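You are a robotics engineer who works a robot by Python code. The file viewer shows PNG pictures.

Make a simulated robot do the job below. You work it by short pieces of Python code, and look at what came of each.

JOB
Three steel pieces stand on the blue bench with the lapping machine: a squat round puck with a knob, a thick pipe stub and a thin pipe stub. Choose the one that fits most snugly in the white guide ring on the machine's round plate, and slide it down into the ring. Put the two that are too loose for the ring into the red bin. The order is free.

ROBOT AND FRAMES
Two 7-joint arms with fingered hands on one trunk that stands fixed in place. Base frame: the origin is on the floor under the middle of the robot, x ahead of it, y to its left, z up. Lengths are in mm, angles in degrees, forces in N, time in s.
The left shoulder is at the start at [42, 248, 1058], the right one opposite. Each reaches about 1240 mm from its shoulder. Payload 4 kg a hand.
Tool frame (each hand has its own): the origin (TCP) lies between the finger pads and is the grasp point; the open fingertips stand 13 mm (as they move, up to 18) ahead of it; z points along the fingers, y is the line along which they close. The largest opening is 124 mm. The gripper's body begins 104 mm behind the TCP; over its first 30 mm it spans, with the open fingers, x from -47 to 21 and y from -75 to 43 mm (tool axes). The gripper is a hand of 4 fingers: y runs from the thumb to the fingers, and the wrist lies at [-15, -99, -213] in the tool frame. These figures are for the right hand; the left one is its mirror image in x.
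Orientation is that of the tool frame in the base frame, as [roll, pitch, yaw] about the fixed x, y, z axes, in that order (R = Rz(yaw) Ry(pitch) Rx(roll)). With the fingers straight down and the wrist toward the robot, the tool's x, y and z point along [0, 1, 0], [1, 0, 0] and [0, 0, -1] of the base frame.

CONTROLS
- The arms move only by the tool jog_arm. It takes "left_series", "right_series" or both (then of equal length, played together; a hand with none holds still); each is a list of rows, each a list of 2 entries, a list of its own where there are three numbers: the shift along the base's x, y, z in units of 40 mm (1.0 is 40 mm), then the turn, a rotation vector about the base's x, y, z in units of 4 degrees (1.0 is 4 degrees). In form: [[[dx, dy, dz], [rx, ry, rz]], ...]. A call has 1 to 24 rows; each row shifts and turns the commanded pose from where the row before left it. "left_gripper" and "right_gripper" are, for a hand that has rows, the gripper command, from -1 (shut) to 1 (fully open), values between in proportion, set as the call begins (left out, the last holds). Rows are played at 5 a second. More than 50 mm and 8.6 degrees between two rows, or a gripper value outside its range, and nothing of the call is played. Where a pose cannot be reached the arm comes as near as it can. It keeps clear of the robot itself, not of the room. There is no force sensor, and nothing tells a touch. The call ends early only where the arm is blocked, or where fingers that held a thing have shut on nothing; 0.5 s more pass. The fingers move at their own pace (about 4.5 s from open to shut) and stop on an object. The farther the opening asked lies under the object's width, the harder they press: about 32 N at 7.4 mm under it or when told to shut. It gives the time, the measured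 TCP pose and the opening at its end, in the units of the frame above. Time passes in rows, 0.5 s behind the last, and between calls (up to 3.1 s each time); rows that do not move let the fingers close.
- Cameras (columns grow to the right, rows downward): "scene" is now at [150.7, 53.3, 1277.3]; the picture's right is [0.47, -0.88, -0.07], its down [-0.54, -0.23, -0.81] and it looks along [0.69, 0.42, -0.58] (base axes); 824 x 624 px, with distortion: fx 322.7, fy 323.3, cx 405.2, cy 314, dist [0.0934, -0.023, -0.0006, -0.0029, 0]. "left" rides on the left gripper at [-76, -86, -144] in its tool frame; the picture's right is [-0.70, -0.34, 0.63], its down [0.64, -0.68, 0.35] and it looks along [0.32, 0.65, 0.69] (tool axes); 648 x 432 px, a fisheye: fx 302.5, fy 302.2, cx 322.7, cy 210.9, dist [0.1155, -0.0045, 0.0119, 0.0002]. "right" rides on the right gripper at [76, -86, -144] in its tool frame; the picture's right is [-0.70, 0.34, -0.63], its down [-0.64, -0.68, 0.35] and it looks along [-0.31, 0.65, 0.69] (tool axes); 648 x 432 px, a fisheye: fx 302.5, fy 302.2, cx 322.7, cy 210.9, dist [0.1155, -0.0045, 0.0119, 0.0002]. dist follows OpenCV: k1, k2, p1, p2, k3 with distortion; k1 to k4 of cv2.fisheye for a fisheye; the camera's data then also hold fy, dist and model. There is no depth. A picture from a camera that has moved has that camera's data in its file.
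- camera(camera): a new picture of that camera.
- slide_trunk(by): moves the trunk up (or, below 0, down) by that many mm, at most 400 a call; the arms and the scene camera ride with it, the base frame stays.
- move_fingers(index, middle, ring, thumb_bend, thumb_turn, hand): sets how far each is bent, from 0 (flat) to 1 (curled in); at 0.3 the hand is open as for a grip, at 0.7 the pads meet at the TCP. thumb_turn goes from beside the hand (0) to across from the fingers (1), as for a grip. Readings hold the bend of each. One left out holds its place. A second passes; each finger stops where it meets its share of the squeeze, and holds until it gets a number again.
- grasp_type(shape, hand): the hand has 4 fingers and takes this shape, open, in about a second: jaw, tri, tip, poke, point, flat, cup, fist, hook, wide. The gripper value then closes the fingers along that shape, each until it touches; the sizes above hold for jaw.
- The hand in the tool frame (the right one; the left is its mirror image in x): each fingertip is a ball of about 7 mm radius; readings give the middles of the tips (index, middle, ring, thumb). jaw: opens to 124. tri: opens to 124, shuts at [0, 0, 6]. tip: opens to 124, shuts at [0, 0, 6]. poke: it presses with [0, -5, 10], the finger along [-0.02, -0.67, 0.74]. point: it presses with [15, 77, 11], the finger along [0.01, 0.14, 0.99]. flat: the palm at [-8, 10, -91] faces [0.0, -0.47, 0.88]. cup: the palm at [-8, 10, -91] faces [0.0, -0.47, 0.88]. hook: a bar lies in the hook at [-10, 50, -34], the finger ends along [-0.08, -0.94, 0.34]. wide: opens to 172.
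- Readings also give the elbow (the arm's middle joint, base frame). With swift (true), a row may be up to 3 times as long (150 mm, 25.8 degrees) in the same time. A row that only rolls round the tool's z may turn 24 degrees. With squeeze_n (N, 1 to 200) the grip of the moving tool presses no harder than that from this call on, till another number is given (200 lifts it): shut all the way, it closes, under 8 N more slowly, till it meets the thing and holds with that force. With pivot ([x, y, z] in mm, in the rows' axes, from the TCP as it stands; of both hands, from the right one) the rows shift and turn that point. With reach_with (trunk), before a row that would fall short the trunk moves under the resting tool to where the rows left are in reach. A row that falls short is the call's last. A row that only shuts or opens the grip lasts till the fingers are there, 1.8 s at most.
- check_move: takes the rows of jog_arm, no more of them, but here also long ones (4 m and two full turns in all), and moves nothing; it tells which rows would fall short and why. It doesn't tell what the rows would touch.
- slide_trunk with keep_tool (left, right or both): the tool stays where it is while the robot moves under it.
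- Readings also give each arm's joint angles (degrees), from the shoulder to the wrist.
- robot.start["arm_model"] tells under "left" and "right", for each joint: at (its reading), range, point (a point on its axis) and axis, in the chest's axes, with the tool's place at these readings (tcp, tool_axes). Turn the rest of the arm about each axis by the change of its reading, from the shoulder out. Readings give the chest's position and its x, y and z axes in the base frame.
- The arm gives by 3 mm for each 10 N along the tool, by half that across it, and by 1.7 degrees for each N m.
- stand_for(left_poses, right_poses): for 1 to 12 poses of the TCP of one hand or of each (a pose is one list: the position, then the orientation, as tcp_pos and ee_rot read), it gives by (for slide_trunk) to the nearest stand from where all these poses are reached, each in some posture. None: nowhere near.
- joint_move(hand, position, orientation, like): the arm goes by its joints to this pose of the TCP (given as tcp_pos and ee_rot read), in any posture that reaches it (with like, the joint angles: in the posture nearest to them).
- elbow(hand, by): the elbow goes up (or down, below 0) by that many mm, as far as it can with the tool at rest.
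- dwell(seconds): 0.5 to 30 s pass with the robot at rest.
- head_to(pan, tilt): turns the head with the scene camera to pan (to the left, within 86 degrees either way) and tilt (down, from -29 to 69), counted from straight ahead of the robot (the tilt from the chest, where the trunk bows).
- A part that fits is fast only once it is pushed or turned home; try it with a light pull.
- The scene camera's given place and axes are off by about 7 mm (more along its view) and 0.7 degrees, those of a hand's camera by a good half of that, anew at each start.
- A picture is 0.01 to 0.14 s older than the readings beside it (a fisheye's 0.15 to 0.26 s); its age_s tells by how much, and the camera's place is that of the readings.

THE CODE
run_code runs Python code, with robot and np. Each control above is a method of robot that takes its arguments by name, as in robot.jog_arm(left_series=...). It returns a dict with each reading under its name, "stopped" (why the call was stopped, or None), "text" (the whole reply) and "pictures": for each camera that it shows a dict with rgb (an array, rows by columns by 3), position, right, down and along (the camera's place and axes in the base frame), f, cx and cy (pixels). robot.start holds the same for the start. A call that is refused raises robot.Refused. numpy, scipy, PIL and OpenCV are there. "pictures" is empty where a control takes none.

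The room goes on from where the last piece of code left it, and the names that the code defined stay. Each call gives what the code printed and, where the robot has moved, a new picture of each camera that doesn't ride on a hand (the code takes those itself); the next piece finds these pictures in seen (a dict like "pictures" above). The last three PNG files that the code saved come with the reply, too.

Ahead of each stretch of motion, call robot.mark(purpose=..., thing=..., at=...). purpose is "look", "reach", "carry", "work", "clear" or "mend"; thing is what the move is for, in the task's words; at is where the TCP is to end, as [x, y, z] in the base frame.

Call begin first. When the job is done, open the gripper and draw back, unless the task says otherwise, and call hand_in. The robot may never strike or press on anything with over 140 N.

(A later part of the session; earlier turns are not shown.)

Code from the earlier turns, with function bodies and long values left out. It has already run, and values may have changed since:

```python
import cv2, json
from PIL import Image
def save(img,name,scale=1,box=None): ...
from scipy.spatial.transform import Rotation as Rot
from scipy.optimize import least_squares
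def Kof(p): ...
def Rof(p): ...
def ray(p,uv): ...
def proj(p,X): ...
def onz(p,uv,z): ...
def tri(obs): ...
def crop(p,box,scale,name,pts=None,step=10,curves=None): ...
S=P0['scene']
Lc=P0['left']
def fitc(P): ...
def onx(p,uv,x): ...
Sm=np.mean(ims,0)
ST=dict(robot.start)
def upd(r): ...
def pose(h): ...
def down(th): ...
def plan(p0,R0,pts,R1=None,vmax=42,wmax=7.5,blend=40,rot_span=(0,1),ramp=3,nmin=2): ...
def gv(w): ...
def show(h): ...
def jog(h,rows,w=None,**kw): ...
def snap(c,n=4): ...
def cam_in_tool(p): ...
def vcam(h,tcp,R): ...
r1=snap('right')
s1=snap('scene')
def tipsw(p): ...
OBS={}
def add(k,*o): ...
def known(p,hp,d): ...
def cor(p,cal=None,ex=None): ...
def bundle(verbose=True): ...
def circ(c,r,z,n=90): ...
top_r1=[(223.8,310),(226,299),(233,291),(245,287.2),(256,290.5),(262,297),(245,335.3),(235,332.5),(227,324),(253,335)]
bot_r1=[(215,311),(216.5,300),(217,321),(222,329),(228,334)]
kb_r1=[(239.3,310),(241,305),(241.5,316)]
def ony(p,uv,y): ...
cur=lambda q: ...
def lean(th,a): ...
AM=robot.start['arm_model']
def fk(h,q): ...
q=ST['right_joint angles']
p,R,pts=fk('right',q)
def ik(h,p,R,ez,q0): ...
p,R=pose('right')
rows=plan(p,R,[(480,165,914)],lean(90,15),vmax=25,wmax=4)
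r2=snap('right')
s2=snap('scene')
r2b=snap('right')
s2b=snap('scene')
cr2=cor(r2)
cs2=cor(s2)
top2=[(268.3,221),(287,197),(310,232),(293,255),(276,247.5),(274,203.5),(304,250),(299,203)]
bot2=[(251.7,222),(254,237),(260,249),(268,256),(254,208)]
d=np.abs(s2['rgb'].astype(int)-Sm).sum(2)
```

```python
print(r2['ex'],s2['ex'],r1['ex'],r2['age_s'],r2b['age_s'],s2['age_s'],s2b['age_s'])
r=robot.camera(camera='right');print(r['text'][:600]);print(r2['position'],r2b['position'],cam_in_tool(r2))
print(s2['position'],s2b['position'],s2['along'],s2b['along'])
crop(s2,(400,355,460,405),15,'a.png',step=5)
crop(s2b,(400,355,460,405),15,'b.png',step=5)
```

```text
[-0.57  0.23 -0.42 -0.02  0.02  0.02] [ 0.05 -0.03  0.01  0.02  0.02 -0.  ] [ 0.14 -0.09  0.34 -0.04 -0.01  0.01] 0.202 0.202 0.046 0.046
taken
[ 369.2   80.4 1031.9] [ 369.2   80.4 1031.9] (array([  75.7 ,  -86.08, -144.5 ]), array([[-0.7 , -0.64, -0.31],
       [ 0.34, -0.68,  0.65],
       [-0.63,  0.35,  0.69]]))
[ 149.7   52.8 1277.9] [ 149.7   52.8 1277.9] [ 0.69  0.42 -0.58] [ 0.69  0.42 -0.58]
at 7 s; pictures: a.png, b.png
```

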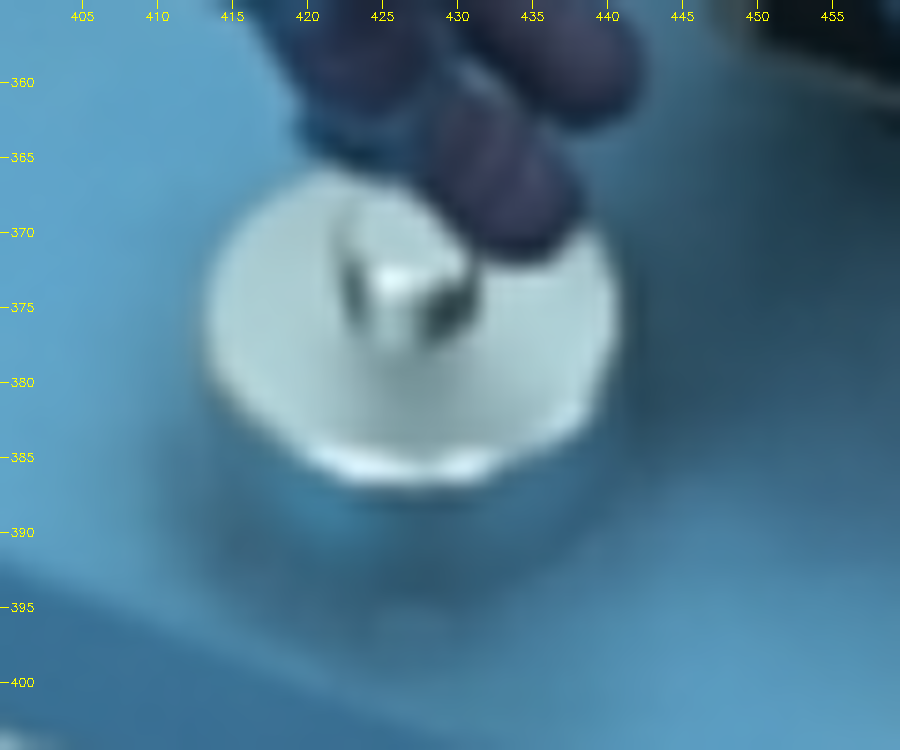

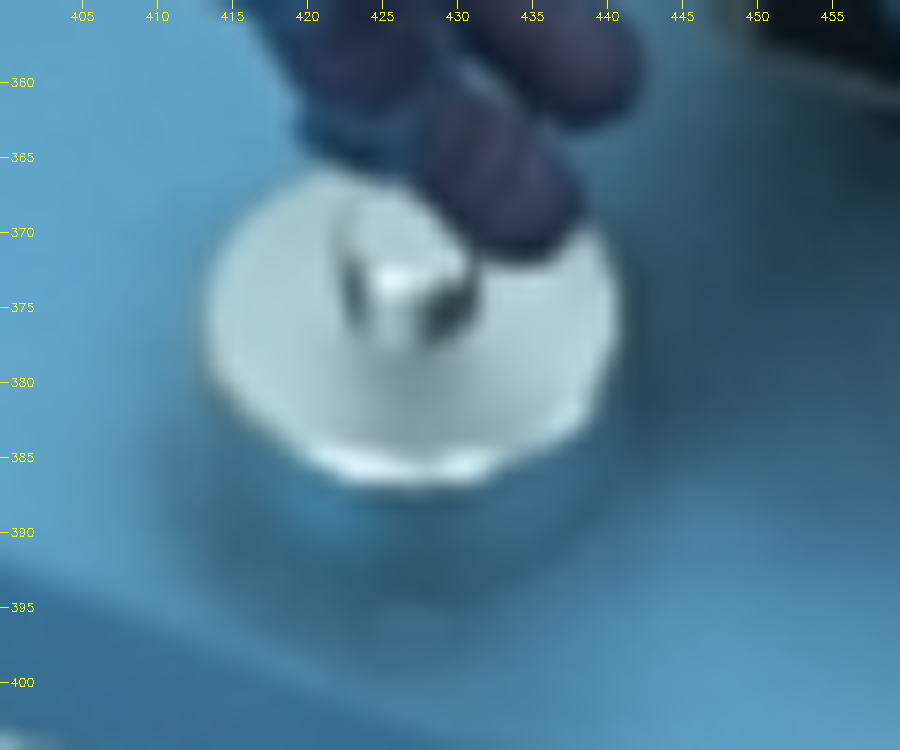

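```python
del OBS['knob2'],OBS['pucktop2']
upd(robot.dwell(seconds=0.8));show('right')
r3=snap('right');r3['cam']='right';s3=snap('scene');s3['cam']='scene'
crop(r3,(240,160,350,270),10,'a.png',step=5)
crop(s3,(385,345,460,405),14,'b.png',step=5)
```

```text
t 8.0 stopped None
  right_tcp_pos [480.8, 165.9, 912.7]
  right_ee_rot [180.0, 15.3, 179.7]
  right_grip_width 65.8
  right_bend [0.49, 0.49, 0.95, 0.49, 1.0]
  right_fingertips [[8.1, 40.7, 4.7], [-9.7, 39.5, 4.5], [-23.4, -10.5, -66.4], [-0.5, -41.5, 5.8]]
  right_joint angles [100.4, 21.6, -82.4, 128.2, -109.2, 63.9, -163.1]
  right_elbow [539.3, -404.0, 1076.1]
  chest [6.5, 4.4, 1063.0]
at 8 s; pictures: scene, a.png, b.png
```

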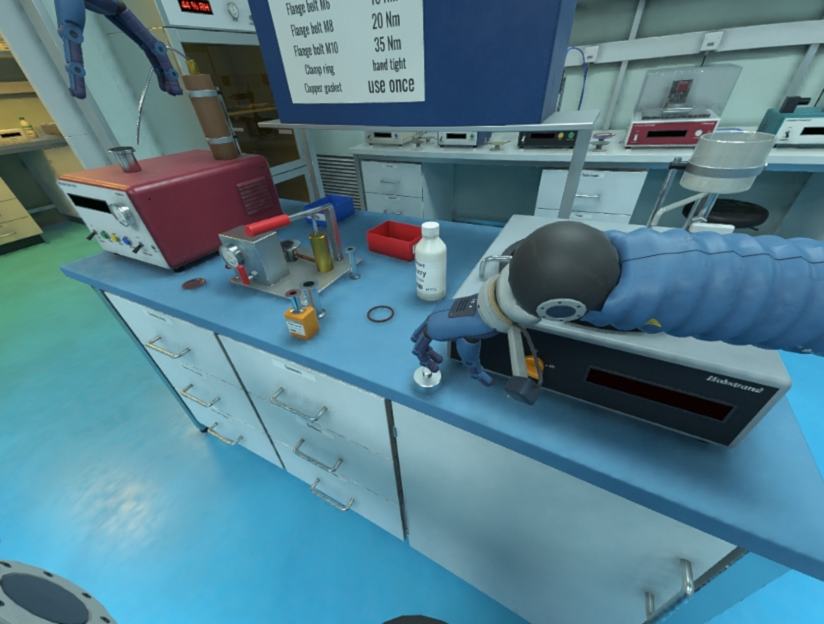

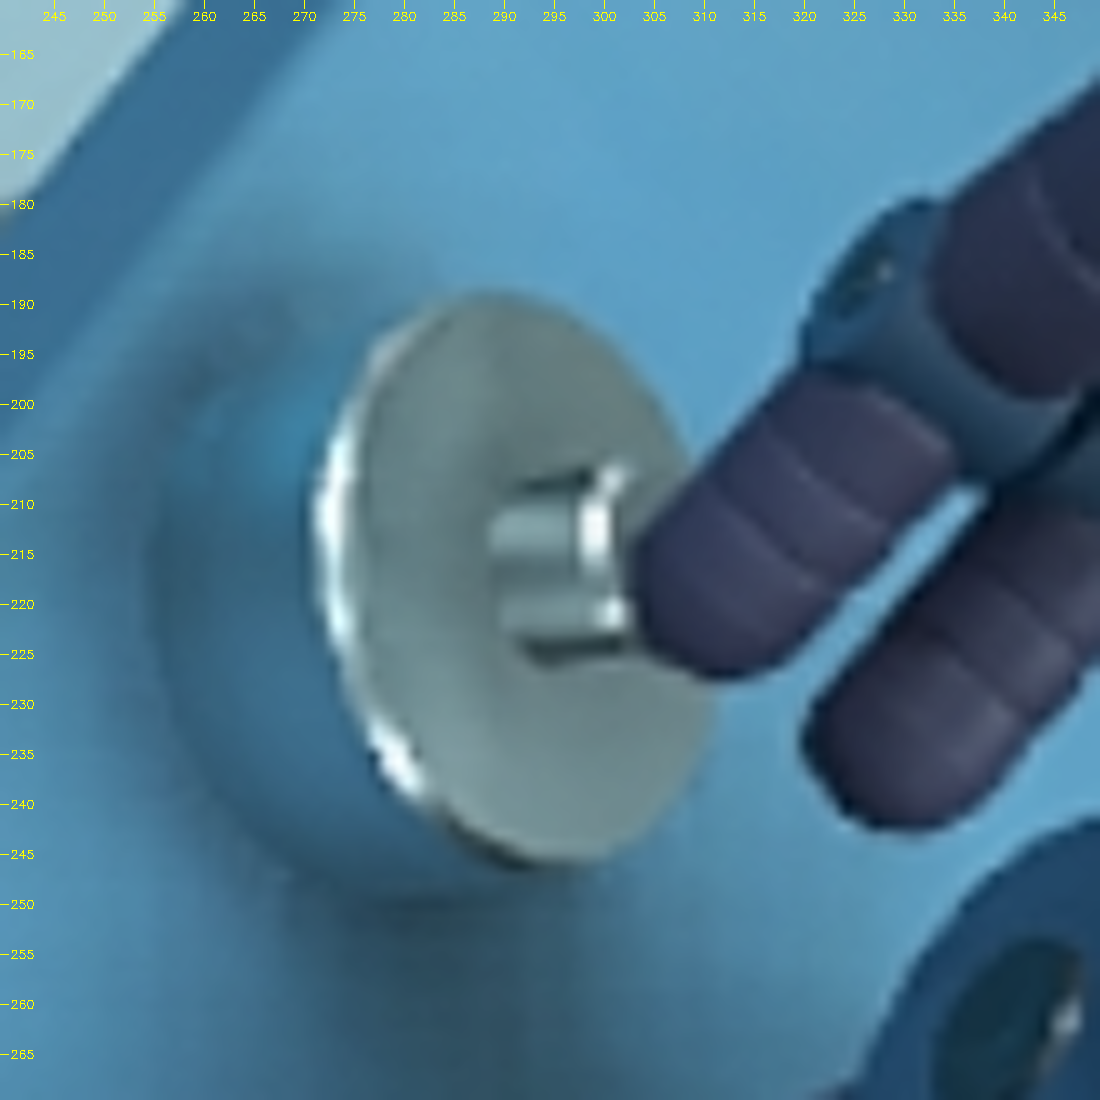

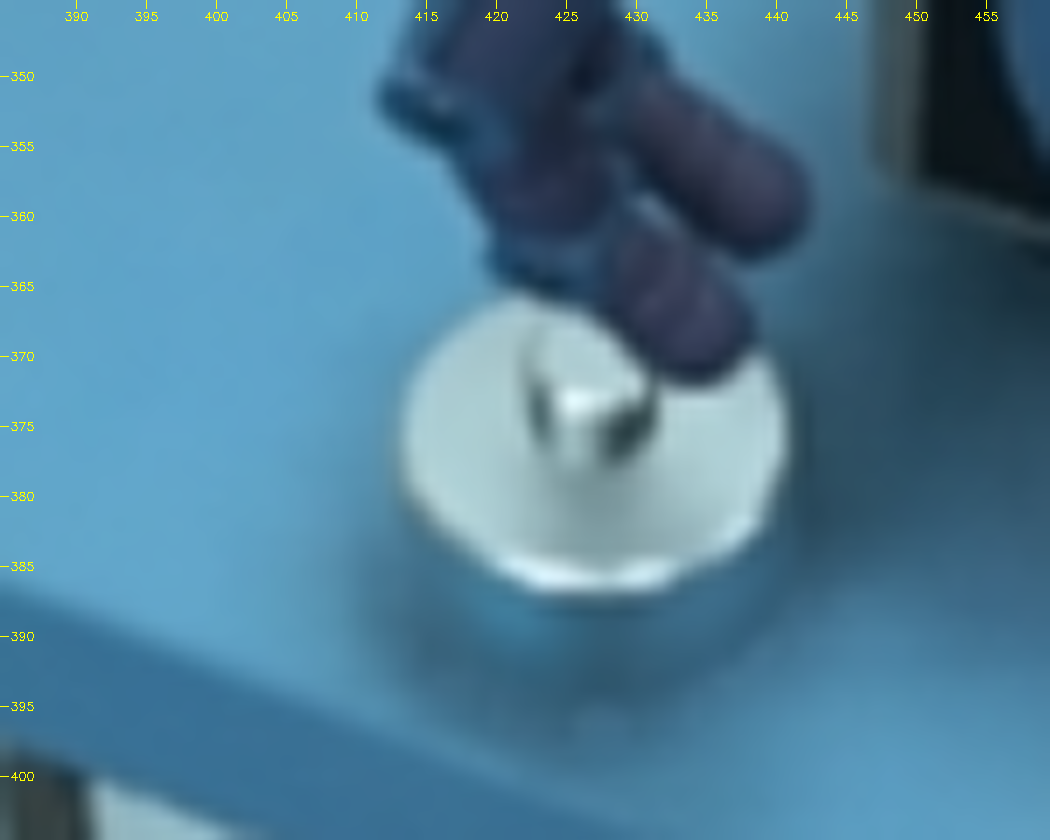

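```python
def track(pa,pb,uv,h=9,sr=6):
    a=cv2.cvtColor(pa['rgb'],cv2.COLOR_RGB2GRAY);b=cv2.cvtColor(pb['rgb'],cv2.COLOR_RGB2GRAY)
    o,st,e=cv2.calcOpticalFlowPyrLK(a,b,np.float32([uv]).reshape(-1,1,2),None,winSize=(15,15),maxLevel=1)
    return tuple(o.ravel().tolist())
add('screw1',(r2,(481.7,26.5)));add('screw2',(r2,(511.6,133.2)));add('thick_top',(r2,(429.7,107.5)));add('box_nr',(r2,(463.7,77.7)));add('box_nl',(r2,(462,60.3)))
for k in list(OBS):
    for p,uv in list(OBS[k]):
        if p is r2:
            n=track(r2,r3,uv);print(k,np.array(n)-uv);OBS[k]=[o for o in OBS[k] if o[0] is not r2]+[(r3,n)]
        if p is S and k in('oring','disc','paper_bl','bottle_top','bin_nl','thick_top','box_nr'):
            add(k,(s3,track(S,s3,uv)),(s2,track(S,s2,uv)),(s1,track(S,s1,uv)))
add('pucktop2',(r3,(292.3,217.3)),(s3,(427,375.8)))
bundle(['pucktop2','knob_top','on','tick','post','oring','disc','g0','thick_top','thin_top'])
cr3=cor(r3);cs3=cor(s3);cS=cor(S);cr1=cor(r1)
def cdist(q,c,r,z,pts):
    C=proj(q,circ(c,r,z,240)).astype(np.float32)
    return [cv2.pointPolygonTest(C.reshape(-1,1,2),(float(u),float(v)),True) for u,v in pts]
def cd(q,c,r,z,pts):
    X=onz(q,pts,z).reshape(-1,3);d=X[:,:2]-c;n=np.linalg.norm(d,axis=1)
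    Y=np.c_[c+d/n[:,None]*r,np.full(len(X),z)];Tn=np.c_[-d[:,1],d[:,0],0*n]/n[:,None]
    a=proj(q,Y).reshape(-1,2);t=proj(q,Y+Tn*.1).reshape(-1,2)-a;t/=np.linalg.norm(t,axis=1)[:,None]
    e=np.array(pts)-a;return e[:,0]*t[:,1]-e[:,1]*t[:,0]
face3=[(275.3,212),(277,226),(282.3,238),(289,244),(297,246),(306,241),(311.3,229),(308,203.5),(300,193),(289,188.6),(279,196)]
rim3=[(270.8,211),(272.5,225),(277.5,236.5),(284,243.5),(291,246.8),(274,199)]
bot3=[(254.2,215),(255.7,227),(261,239),(268,246.5),(278,250.5),(255.5,204)]
kb3=[(288.3,213),(289.5,221),(294,226.2),(290.5,208.6)]
kt3=[(297.2,212),(298.5,220.5),(299,206.6),(302,225)]
def f(x):
    c=x[:2];R,Rf,rk,z0,z1,z2,z3,z4=x[2:10];c1=x[10:12]
    return np.r_[cd(cr3,c,Rf,z2,face3),cd(cr3,c,R,z1,rim3),cd(cr3,c,R,z0,bot3),cd(cr3,c,rk,z3,kb3),cd(cr3,c,rk,z4,kt3),
      cd(cs3,c,R,z1,[(413,375.5),(441,376),(427,387),(420,385.3),(437,384)]),cd(cs3,c,Rf,z2,[(418,367.5),(439,370)]),
      cd(cr1,c1,R,z1,[top_r1[i] for i in(0,1,2,7,8)]),cd(cr1,c1,Rf,z2,[top_r1[i] for i in(4,5)]),cd(cr1,c1,R,z0,bot_r1),cd(cr1,c1,rk,z3,kb_r1),cd(cr1,c1,rk,z4,[(244.7,310),(252,301.5),(252.5,319)]),
      cd(cS,c1,R,z1,[(448.7,379.5),(478,381),(464,391.2)]),cd(cS,c1,Rf,z2,[(463.5,368.7)])]
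r=least_squares(f,[487,225,24,22.5,8,851,867,869,869,880,504,168]);print(r.x,np.std(r.fun))
x=r.x;PK=x.copy()
crop(r3,(240,175,330,265),12,'a.png',step=5,curves=[proj(cr3,circ(x[:2],a,b)) for a,b in((x[2],x[5]),(x[2],x[6]),(x[3],x[7]),(x[4],x[8]),(x[4],x[9]))])
for z in (1020,1024,1028): print('ring',z,fitc(onz(cS,[(538,256),(580,259.3),(557,249.3),(561,266.3)],z)),fitc(onz(cS,[(532,256),(586.5,260),(557,246.3),(561,269.3)],z)))
for z in (1008,1010,1012,1014): print('ring bottom',z,onz(cS,[(556,255.8),(561,275.6)],z))
```

```text
thick_top [ 0.15 -0.03]
disc [ 0.11 -0.05]
box_nr [ 0.01 -0.09]
box_nl [ 0.07 -0.15]
box_fr [0.19 0.18]
on [0.13 0.66]
post [0.3  0.68]
paper_bl [0.24 0.11]
screw1 [ 0.16 -0.23]
screw2 [0.25 0.1 ]
tubeend [0.17 0.08]
tick [-0.12  1.03]
off [-0.02  0.97]
zero [0.37 0.73]
oring [623.41 404.98 853.44] [1.48 1.18 1.55]
thin_top [743.72 559.06 930.2 ] [1.81 1.36 1.94]
thick_top [567.24 539.36 930.48] [1.04 1.14 0.98]
g0 [ 710.88  150.75 1010.8 ] [1.16 0.77 1.41]
knob_top [503.5  168.13 882.14] [1.54 1.   2.49]
disc [540.18 923.75 853.76] [1.53 2.01 1.66]
on [540.16 165.43 934.16] [1.37 0.8  1.42]
post [639.14 189.79 985.99] [2.16 1.   1.26]
tick [540.01  94.18 917.88] [1.51 0.57 1.67]
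pucktop2 [485.45 224.31 870.48] [2.08 2.23 2.82]
{'scene': array([-4.2 ,  1.76,  3.02, -0.52,  0.57, -0.49]), 'left': array([ 0.5 , -1.41,  4.48, -0.36,  0.01,  0.16]), 'right': array([ 1.92,  3.82,  3.37, -0.43,  0.28, -0.24])}
  res scene 0 tip (78.5, 91.5) [-1.59 -0.25]
  res left 1 tip (396, 391) [-3.65  0.41]
  res right 5 tip (330.2, 232.7) [-0.23  1.49]
  res right 7 tip (246.5, 384) [ 5.27 -0.84]
[485.87 224.32  23.86  22.49   8.14 851.25 870.72 872.83 873.55 882.67
 502.86 168.05] 0.5282842631458304
ring 1020 (array([681.74,  80.39]), np.float64(60.190538774503764), np.float64(0.1717069605280354)) (array([682.83,  80.68]), np.float64(79.99224341768557), np.float64(0.6757065071840332))
ring 1024 (array([673.38,  80.04]), np.float64(59.244398012102735), np.float64(0.16900788260227462)) (array([674.45,  80.33]), np.float64(78.73483779025334), np.float64(0.6650850127948414))
ring 1028 (array([665.02,  79.69]), np.float64(58.29825724970449), np.float64(0.16630880467653983)) (array([666.07,  79.97]), np.float64(77.47743216281008), np.float64(0.6544635184057576))
ring bottom 1008 [[ 711.57   86.   1008.  ]
 [ 646.15   69.31 1008.  ]]
ring bottom 1010 [[ 707.35   85.79 1010.  ]
 [ 642.43   69.22 1010.  ]]
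ring bottom 1012 [[ 703.13   85.58 1012.  ]
 [ 638.7    69.14 1012.  ]]
ring bottom 1014 [[ 698.92   85.37 1014.  ]
 [ 634.98   69.06 1014.  ]]
at 8 s; pictures: a.png
```

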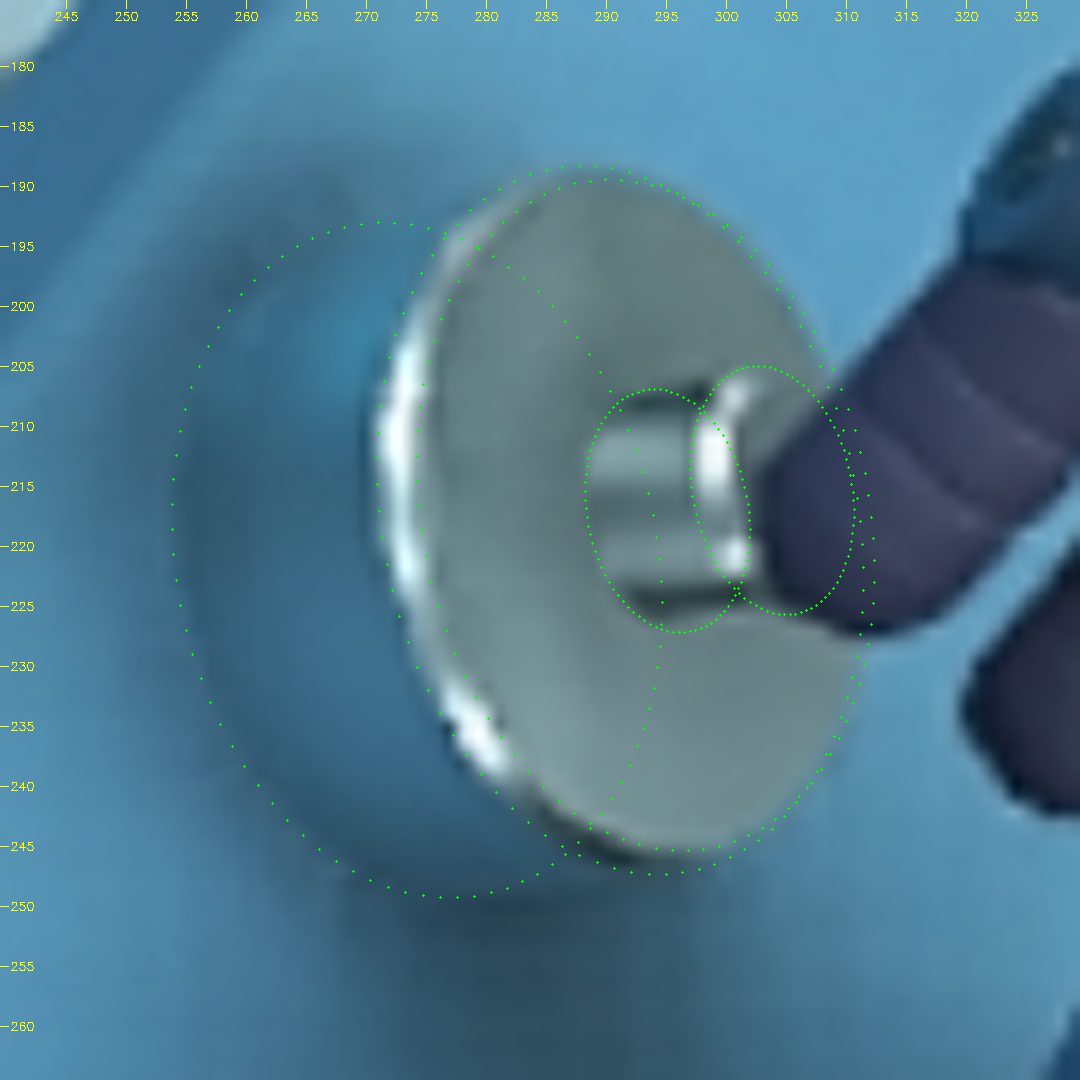

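```python
robot.mark(purpose='reach',thing='squat round puck with a knob',at=[486,224,874])
p,R=pose('right')
rows=plan(p,R,[(485,224.5,908),(485.3,224.5,875)],down(76),vmax=17,wmax=5,blend=18,rot_span=(0,.75),ramp=2)
print(len(rows))
jog('right',rows)
r4=snap('right');r4['cam']='right';s4=snap('scene');s4['cam']='scene'
cr4=cor(r4);cs4=cor(s4)
def pk(q,c,dz=0,x=PK): return [proj(q,circ(c,a,b+dz)) for a,b in((x[2],x[5]),(x[2],x[6]),(x[3],x[7]),(x[4],x[8]),(x[4],x[9]))]
crop(r4,(230,195,370,360),7,'a.png',curves=pk(cr4,PK[:2]),pts=proj(cr4,tipsw(r4)))
crop(s4,(380,335,470,410),12,'b.png',curves=pk(cs4,PK[:2]),pts=proj(cs4,tipsw(r4)))
print(tipsw(r4))
```

```text
8
t 9.9 stopped None
  right_tcp_pos [484.8, 223.5, 876.8]
  right_ee_rot [179.9, -0.1, 166.1]
  right_grip_width 65.8
  right_bend [0.49, 0.49, 0.95, 0.49, 1.0]
  right_fingertips [[8.1, 40.7, 4.7], [-9.7, 39.5, 4.5], [-23.4, -10.5, -66.4], [-0.5, -41.5, 5.8]]
  right_joint angles [95.7, 15.5, -82.8, 119.7, -108.1, 64.2, -148.9]
  right_elbow [553.1, -352.5, 1037.1]
  chest [6.6, 4.9, 1063.0]
[[486.71 264.96 872.19]
 [503.7  259.52 872.35]
 [505.08 207.55 943.14]
 [475.31 183.11 870.93]]
at 10 s; pictures: scene, a.png, b.png
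```

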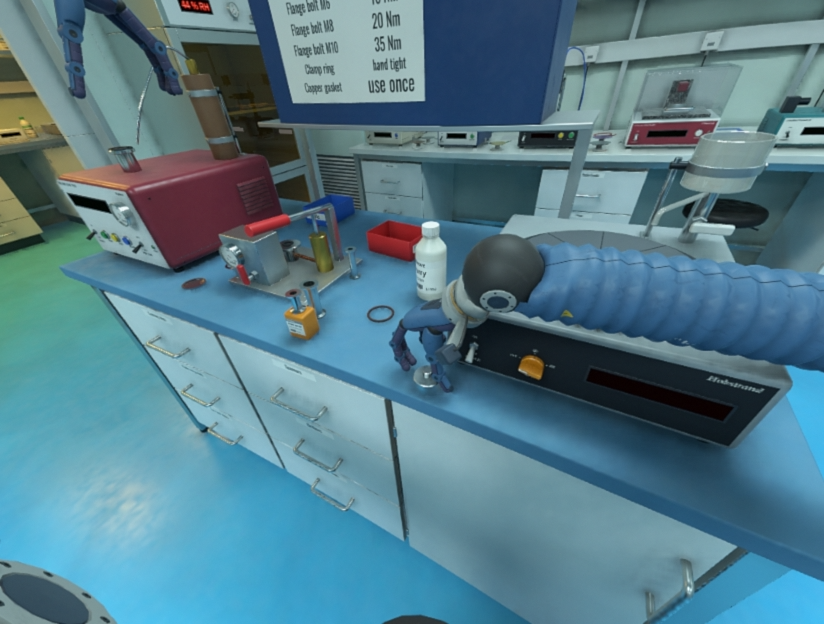

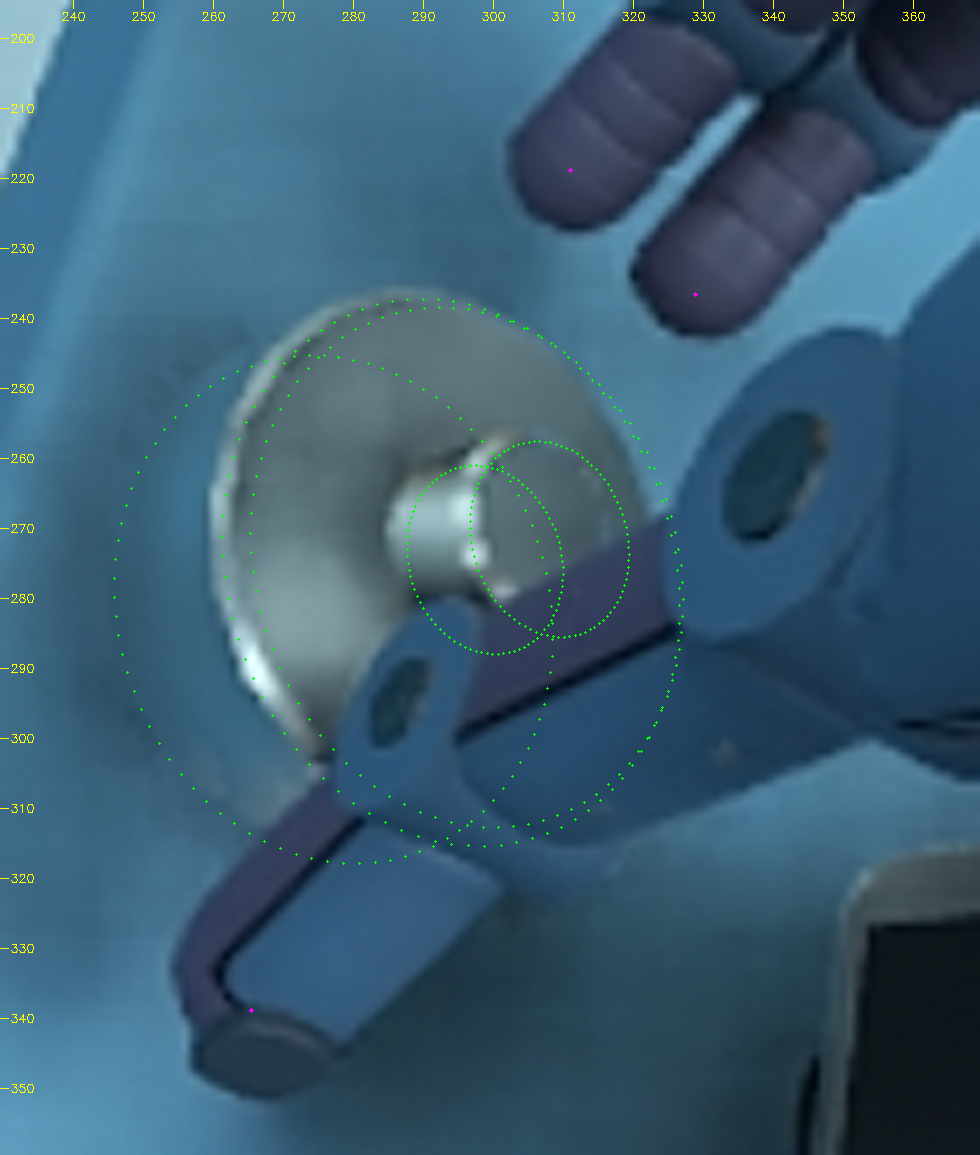

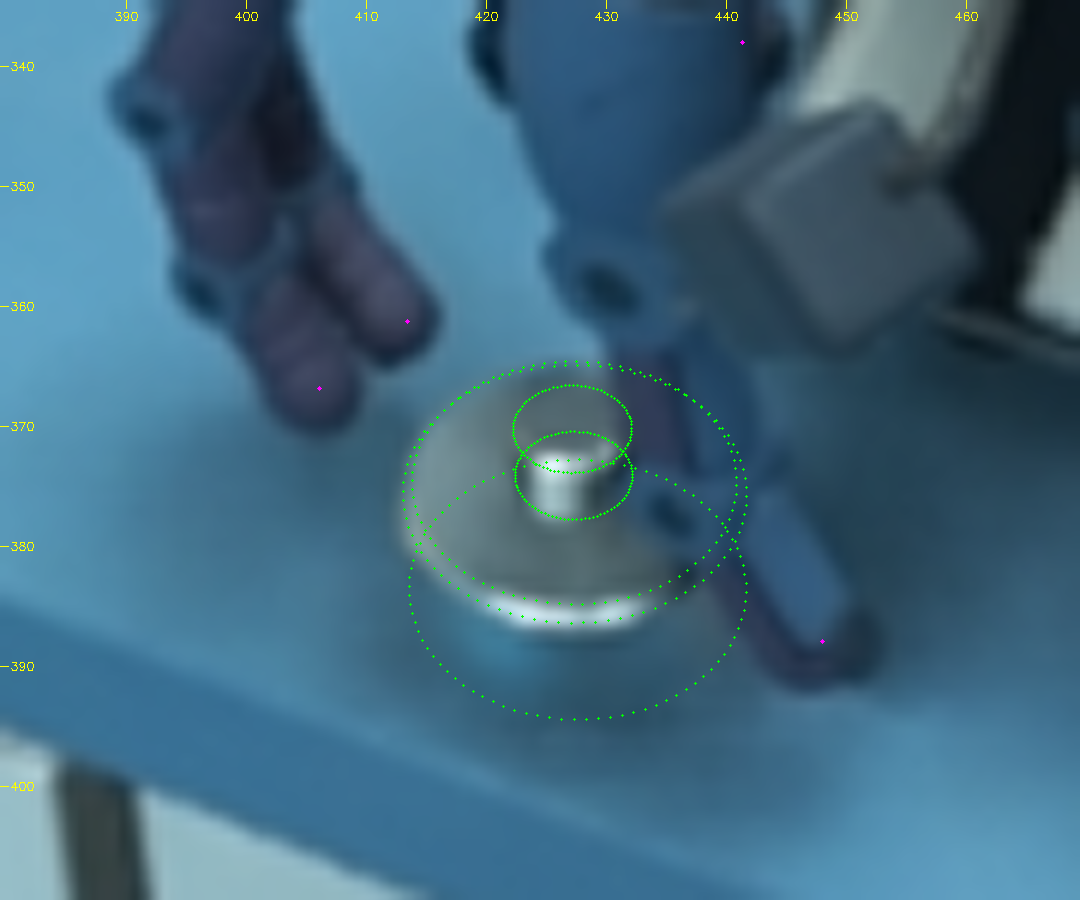

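```python
Z=[[0,0,0],[0,0,0]]
jog('right',[[[0,0.5/40,-3.5/40],[0,0,0]],Z,Z,Z,Z,Z],w=36,squeeze_n=25)
r5=snap('right');r5['cam']='right';s5=snap('scene');s5['cam']='scene'
cr5=cor(r5);cs5=cor(s5)
crop(r5,(230,195,370,360),7,'a.png',curves=pk(cr5,PK[:2]),pts=proj(cr5,tipsw(r5)))
crop(s5,(380,335,470,410),12,'b.png',pts=proj(cs5,tipsw(r5)))
print(tipsw(r5))
```

```text
t 11.6 stopped None
  right_tcp_pos [483.8, 224.2, 873.7]
  right_ee_rot [179.9, -0.1, 166.1]
  right_grip_width 45.9
  right_bend [0.55, 0.55, 0.98, 0.56, 1.0]
  right_fingertips [[9.3, 30.2, 4.6], [-8.6, 30.9, 5.1], [-23.6, -9.3, -73.3], [-0.2, -29.3, 7.0]]
  right_joint angles [95.5, 15.4, -83.0, 119.7, -108.4, 64.1, -148.9]
  right_elbow [553.5, -351.4, 1031.0]
  chest [6.4, 4.8, 1063.0]
[[482.02 255.76 869.17]
 [499.56 252.14 868.64]
 [504.57 209.35 946.94]
 [476.95 195.72 866.65]]
at 12 s; pictures: scene, a.png, b.png
```

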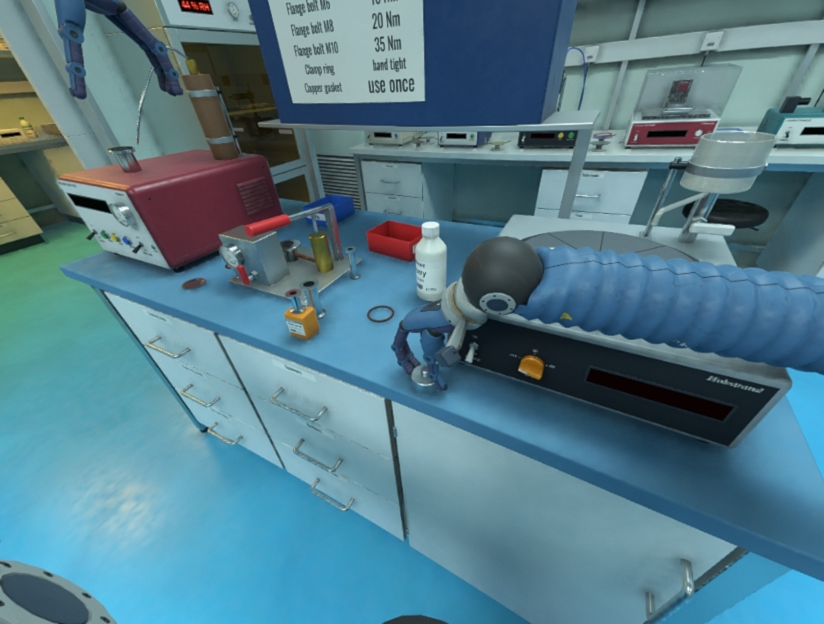

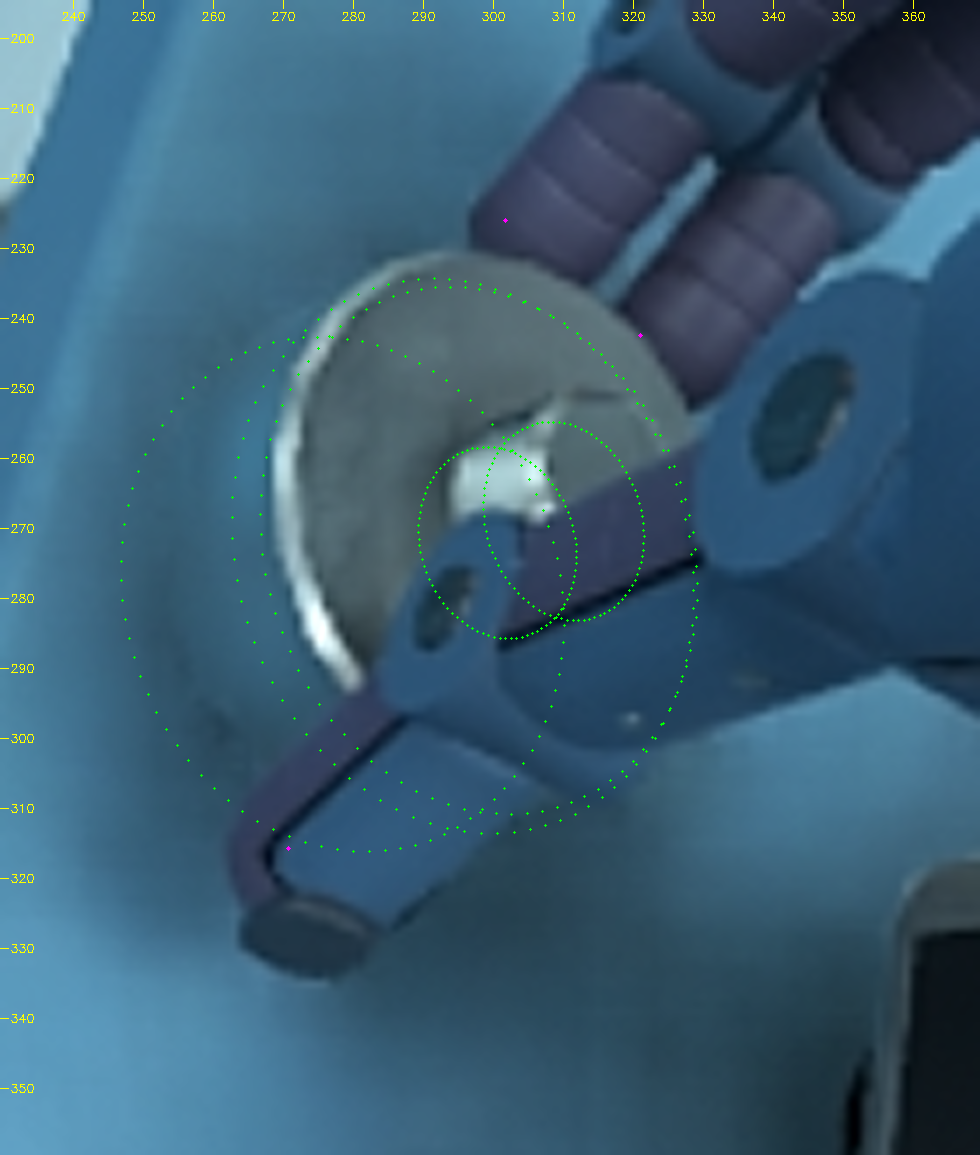

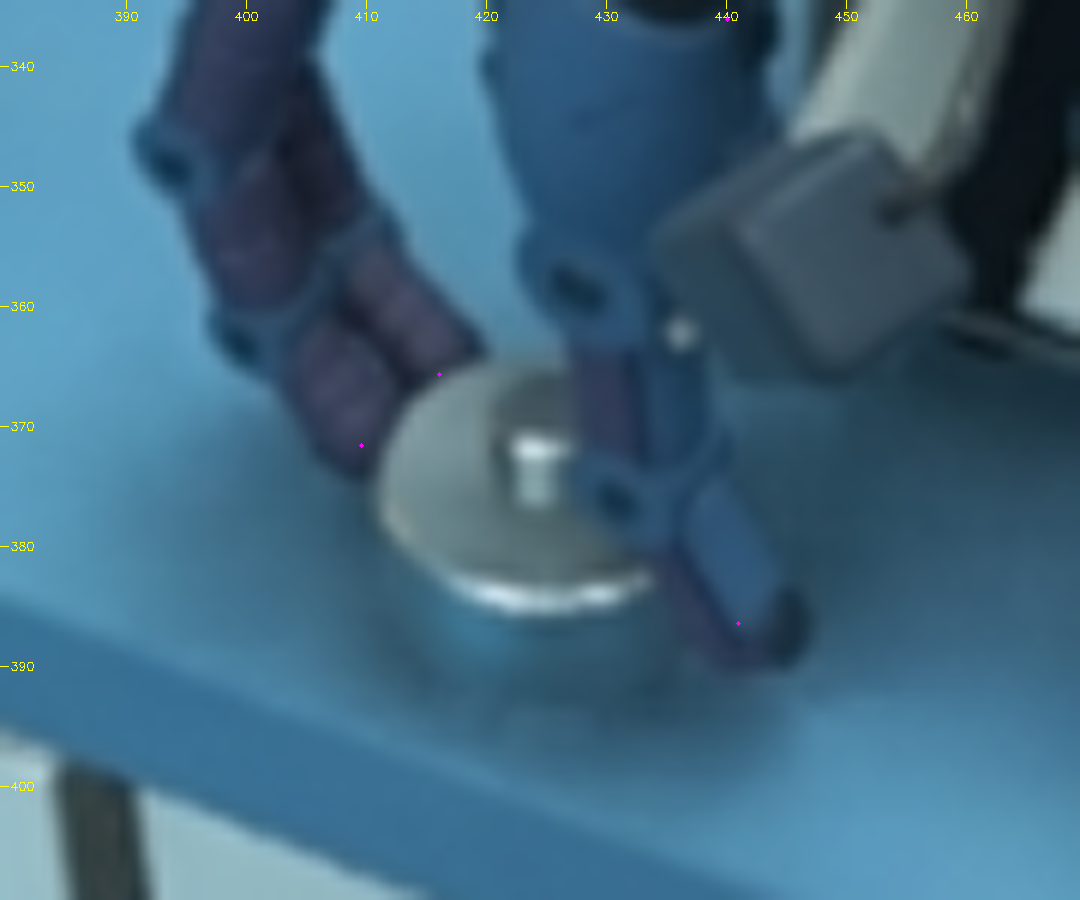

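```python
robot.mark(purpose='carry',thing='squat round puck with a knob',at=[674,78,1035])
p,R=pose('right')
rows=plan(p,R,[p+[-3,0,35]],vmax=18,ramp=2)
jog('right',rows)
r6=snap('right');r6['cam']='right';s6=snap('scene');s6['cam']='scene'
cr6=cor(r6);cs6=cor(s6)
crop(r6,(240,215,345,320),10,'a.png',step=5)
crop(s6,(385,325,465,395),14,'b.png',step=5)
p,R=pose('right')
rows=plan(p,R,[(480,222,1085),(672,80,1085),(672,79,1068)],down(40),blend=[70,15],rot_span=(.35,.97),vmax=36)
print(len(rows),robot.check_move(right_series=rows)['text'])
```

```text
t 12.5 stopped stopped in row 2 (right hand): the held thing left the tool; the commanded pose is now the measured one
  right_tcp_pos [481.3, 225.7, 906.0]
  right_ee_rot [179.9, -0.1, 166.1]
  right_grip_width 32.4
  right_bend [0.6, 0.59, 0.96, 0.6, 1.0]
  right_fingertips [[7.9, 22.7, 5.3], [-8.9, 23.9, 4.1], [-23.3, -10.1, -68.8], [0.0, -20.6, 8.0]]
  right_joint angles [97.8, 15.1, -80.8, 119.7, -105.3, 65.6, -148.6]
  right_elbow [554.1, -350.9, 1053.7]
  chest [6.5, 4.9, 1063.0]
14 every row is in reach
right fingertips at the last pose, as now bent (base frame): [[685.0, 100.0, 1064.0], [696.0, 87.0, 1065.0], [680.0, 54.0, 1138.0], [656.0, 65.0, 1061.0]]
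at 13 s; pictures: scene, a.png, b.png
```

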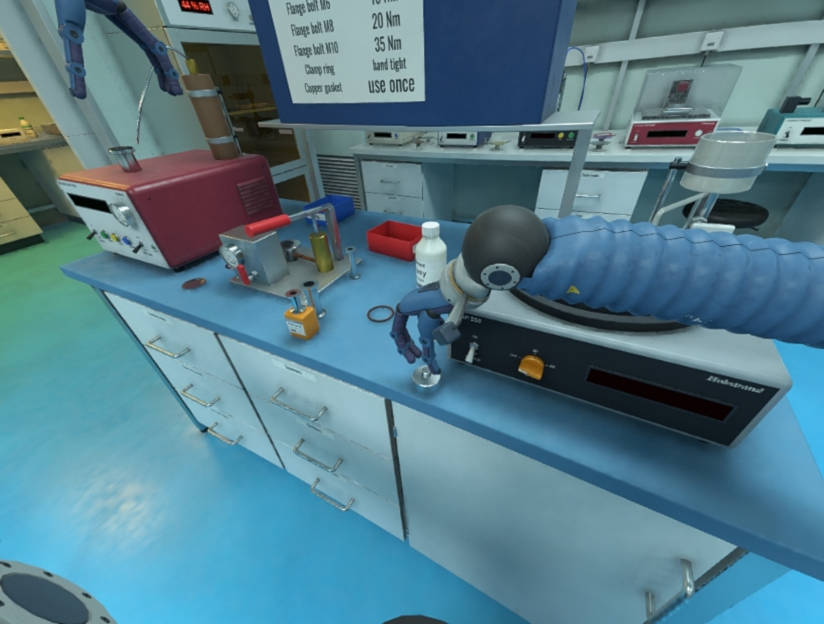

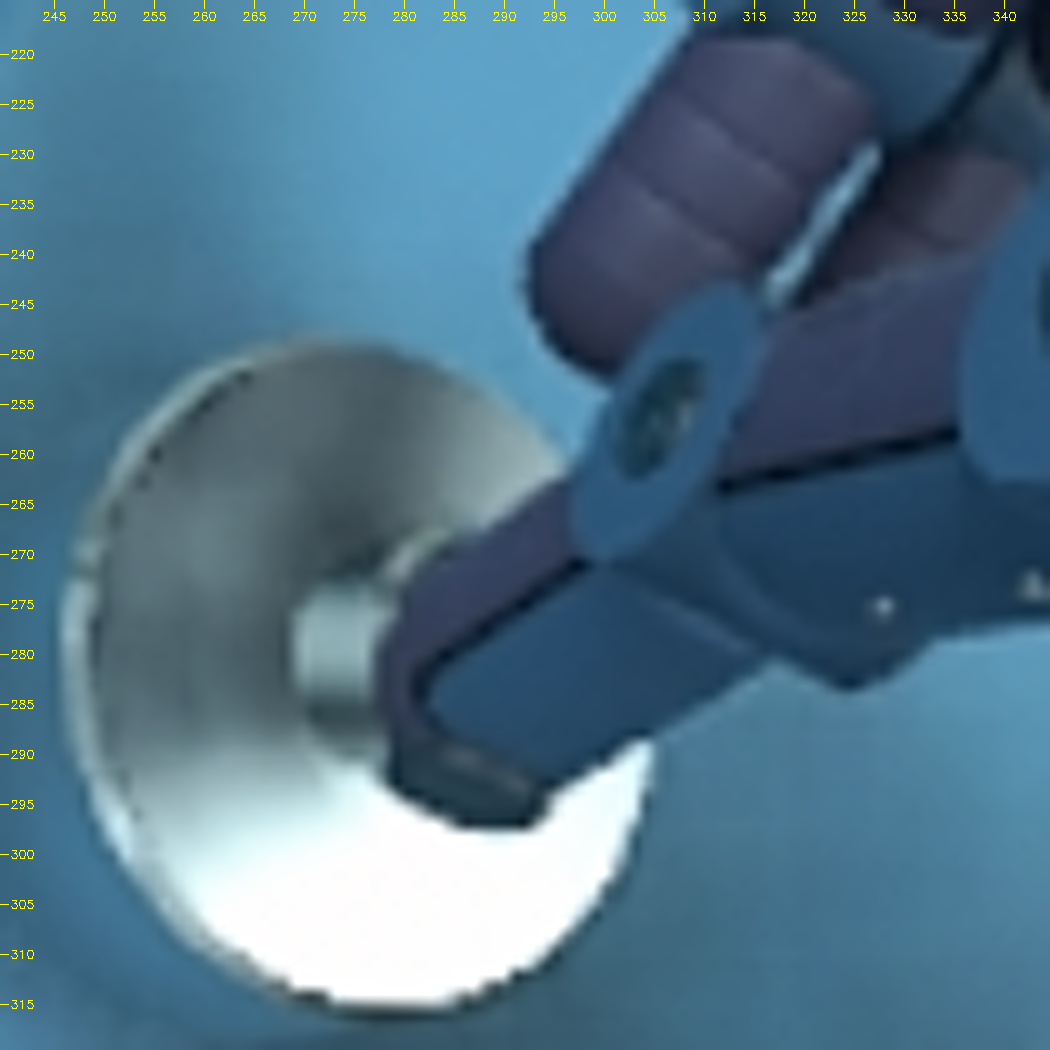

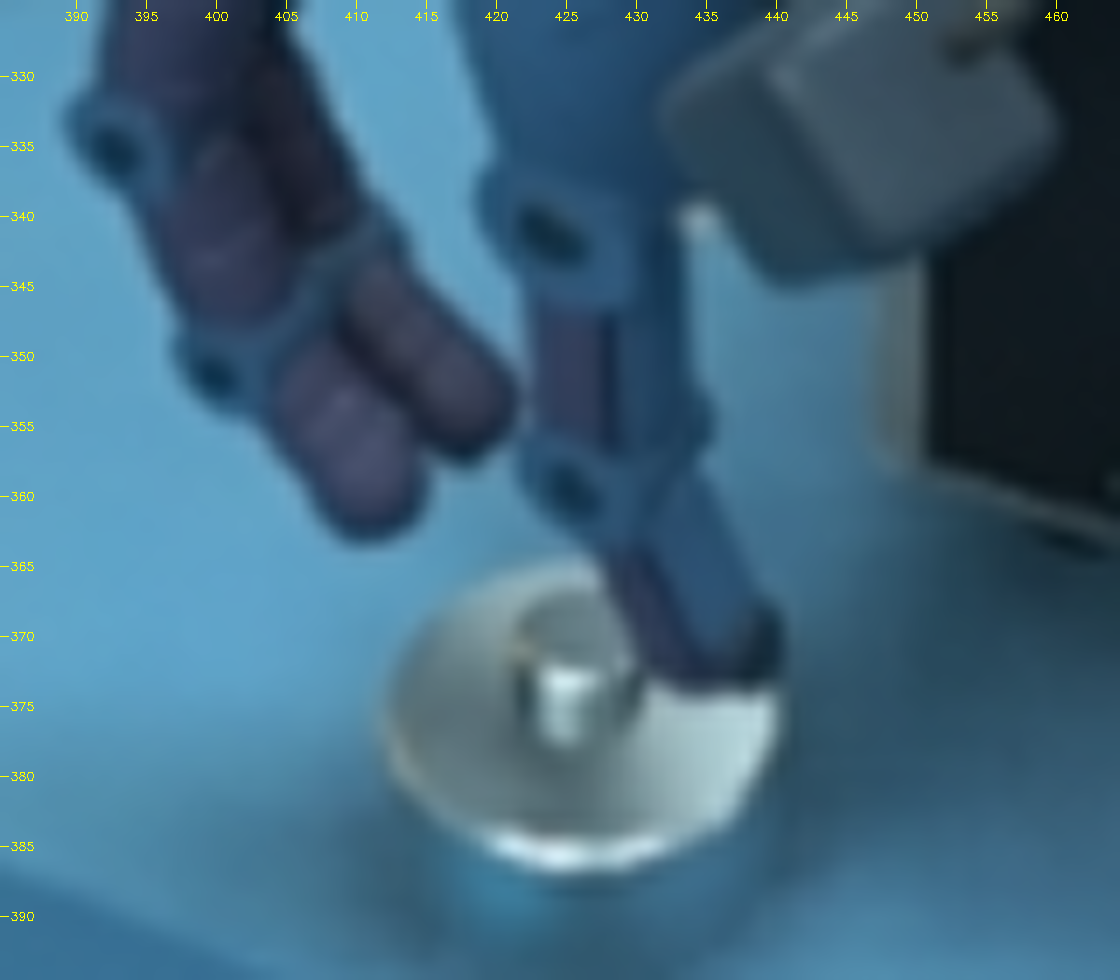

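```python
def circ3(c,n,r,h,N=120):
    n=n/np.linalg.norm(n);u=np.cross(n,[1,0,0]);u/=np.linalg.norm(u);v=np.cross(n,u);a=np.linspace(0,2*np.pi,N,endpoint=False)
    return c+n*h+r*(np.outer(np.cos(a),u)+np.outer(np.sin(a),v))
def cd3(q,c,n,r,h,pts):
    n=n/np.linalg.norm(n);c=c+n*h;d=ray(q,pts).reshape(-1,3);o=q['position']
    X=o+d*(((c-o)@n)/(d@n))[:,None];e=X-c;e/=np.linalg.norm(e,axis=1)[:,None];Y=c+e*r;Tn=np.cross(n,e)
    a=proj(q,Y).reshape(-1,2);t=proj(q,Y+Tn*.1).reshape(-1,2)-a;t/=np.linalg.norm(t,axis=1)[:,None]
    e=np.array(pts)-a;return e[:,0]*t[:,1]-e[:,1]*t[:,0]
crop(r5,(240,215,360,340),9,'a.png',step=5)
crop(r6,(220,205,380,335),7,'b.png',step=5)
for nm,hp,sp,d in (('r5',r5,s5,{'ip':((430.7,375.8),(292.8,281.2)),'mp':((427.3,358.5),(344.3,254))}),('r6',r6,s6,{'ip':((425.5,359.5),(305.5,256.3)),'mp':((423.8,341),(349,242))}),
                   ('r4',r4,s4,{'ip':((435.4,377.4),(286.7,294.8)),'mp':((430,358.4),(340.3,262.3))}),('L',Lc,S,{'ip':((76.3,68.3),(374.7,368.5)),'mp':((71.8,32.5),(310.5,327)),'dip':((172.8,72.3),(302.5,174.5))})):
    for k,(a,b) in d.items():
        q=cor(hp);o=hp['R'].inv().apply(q['position']-hp['tcp']);dd=hp['R'].inv().apply(ray(q,b));xx={'ip':10.7,'mp':14.5,'dip':17.4}[k]*(1 if hp['cam']=='right' else -1)
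        X,e=tri([(cor(sp),a),(q,b)]);print(nm,k,hp['R'].inv().apply(X-hp['tcp']),o+dd*(xx-o[0])/dd[0],hp['tips'][3])
```

```text
r5 ip [  6.06 -13.61 -11.92] [ 10.7  -19.11 -21.41] [ -0.2 -29.3   7. ]
r5 mp [  8.13  -8.8  -49.73] [ 14.5  -16.72 -59.98] [ -0.2 -29.3   7. ]
r6 ip [ 17.05 -12.96 -29.59] [ 10.7   -1.42 -18.9 ] [  0.  -20.6   8. ]
r6 mp [ 20.98 -16.99 -67.54] [ 14.5   -8.31 -58.29] [  0.  -20.6   8. ]
r4 ip [  9.09 -23.16 -14.15] [ 10.7  -24.19 -17.24] [ -0.5 -41.5   5.8]
r4 mp [ 15.43 -18.59 -57.29] [ 14.5  -17.52 -56.2 ] [ -0.5 -41.5   5.8]
L ip [-10.47 -59.74 -23.83] [-10.7  -60.09 -24.45] [ -0.1 -69.    1.4]
L mp [-14.64 -44.61 -61.19] [-14.5  -44.61 -61.04] [ -0.1 -69.    1.4]
L dip [-16.49  69.83 -17.46] [-17.4   67.37 -19.4 ] [ -0.1 -69.    1.4]
at 13 s; pictures: a.png, b.png
```

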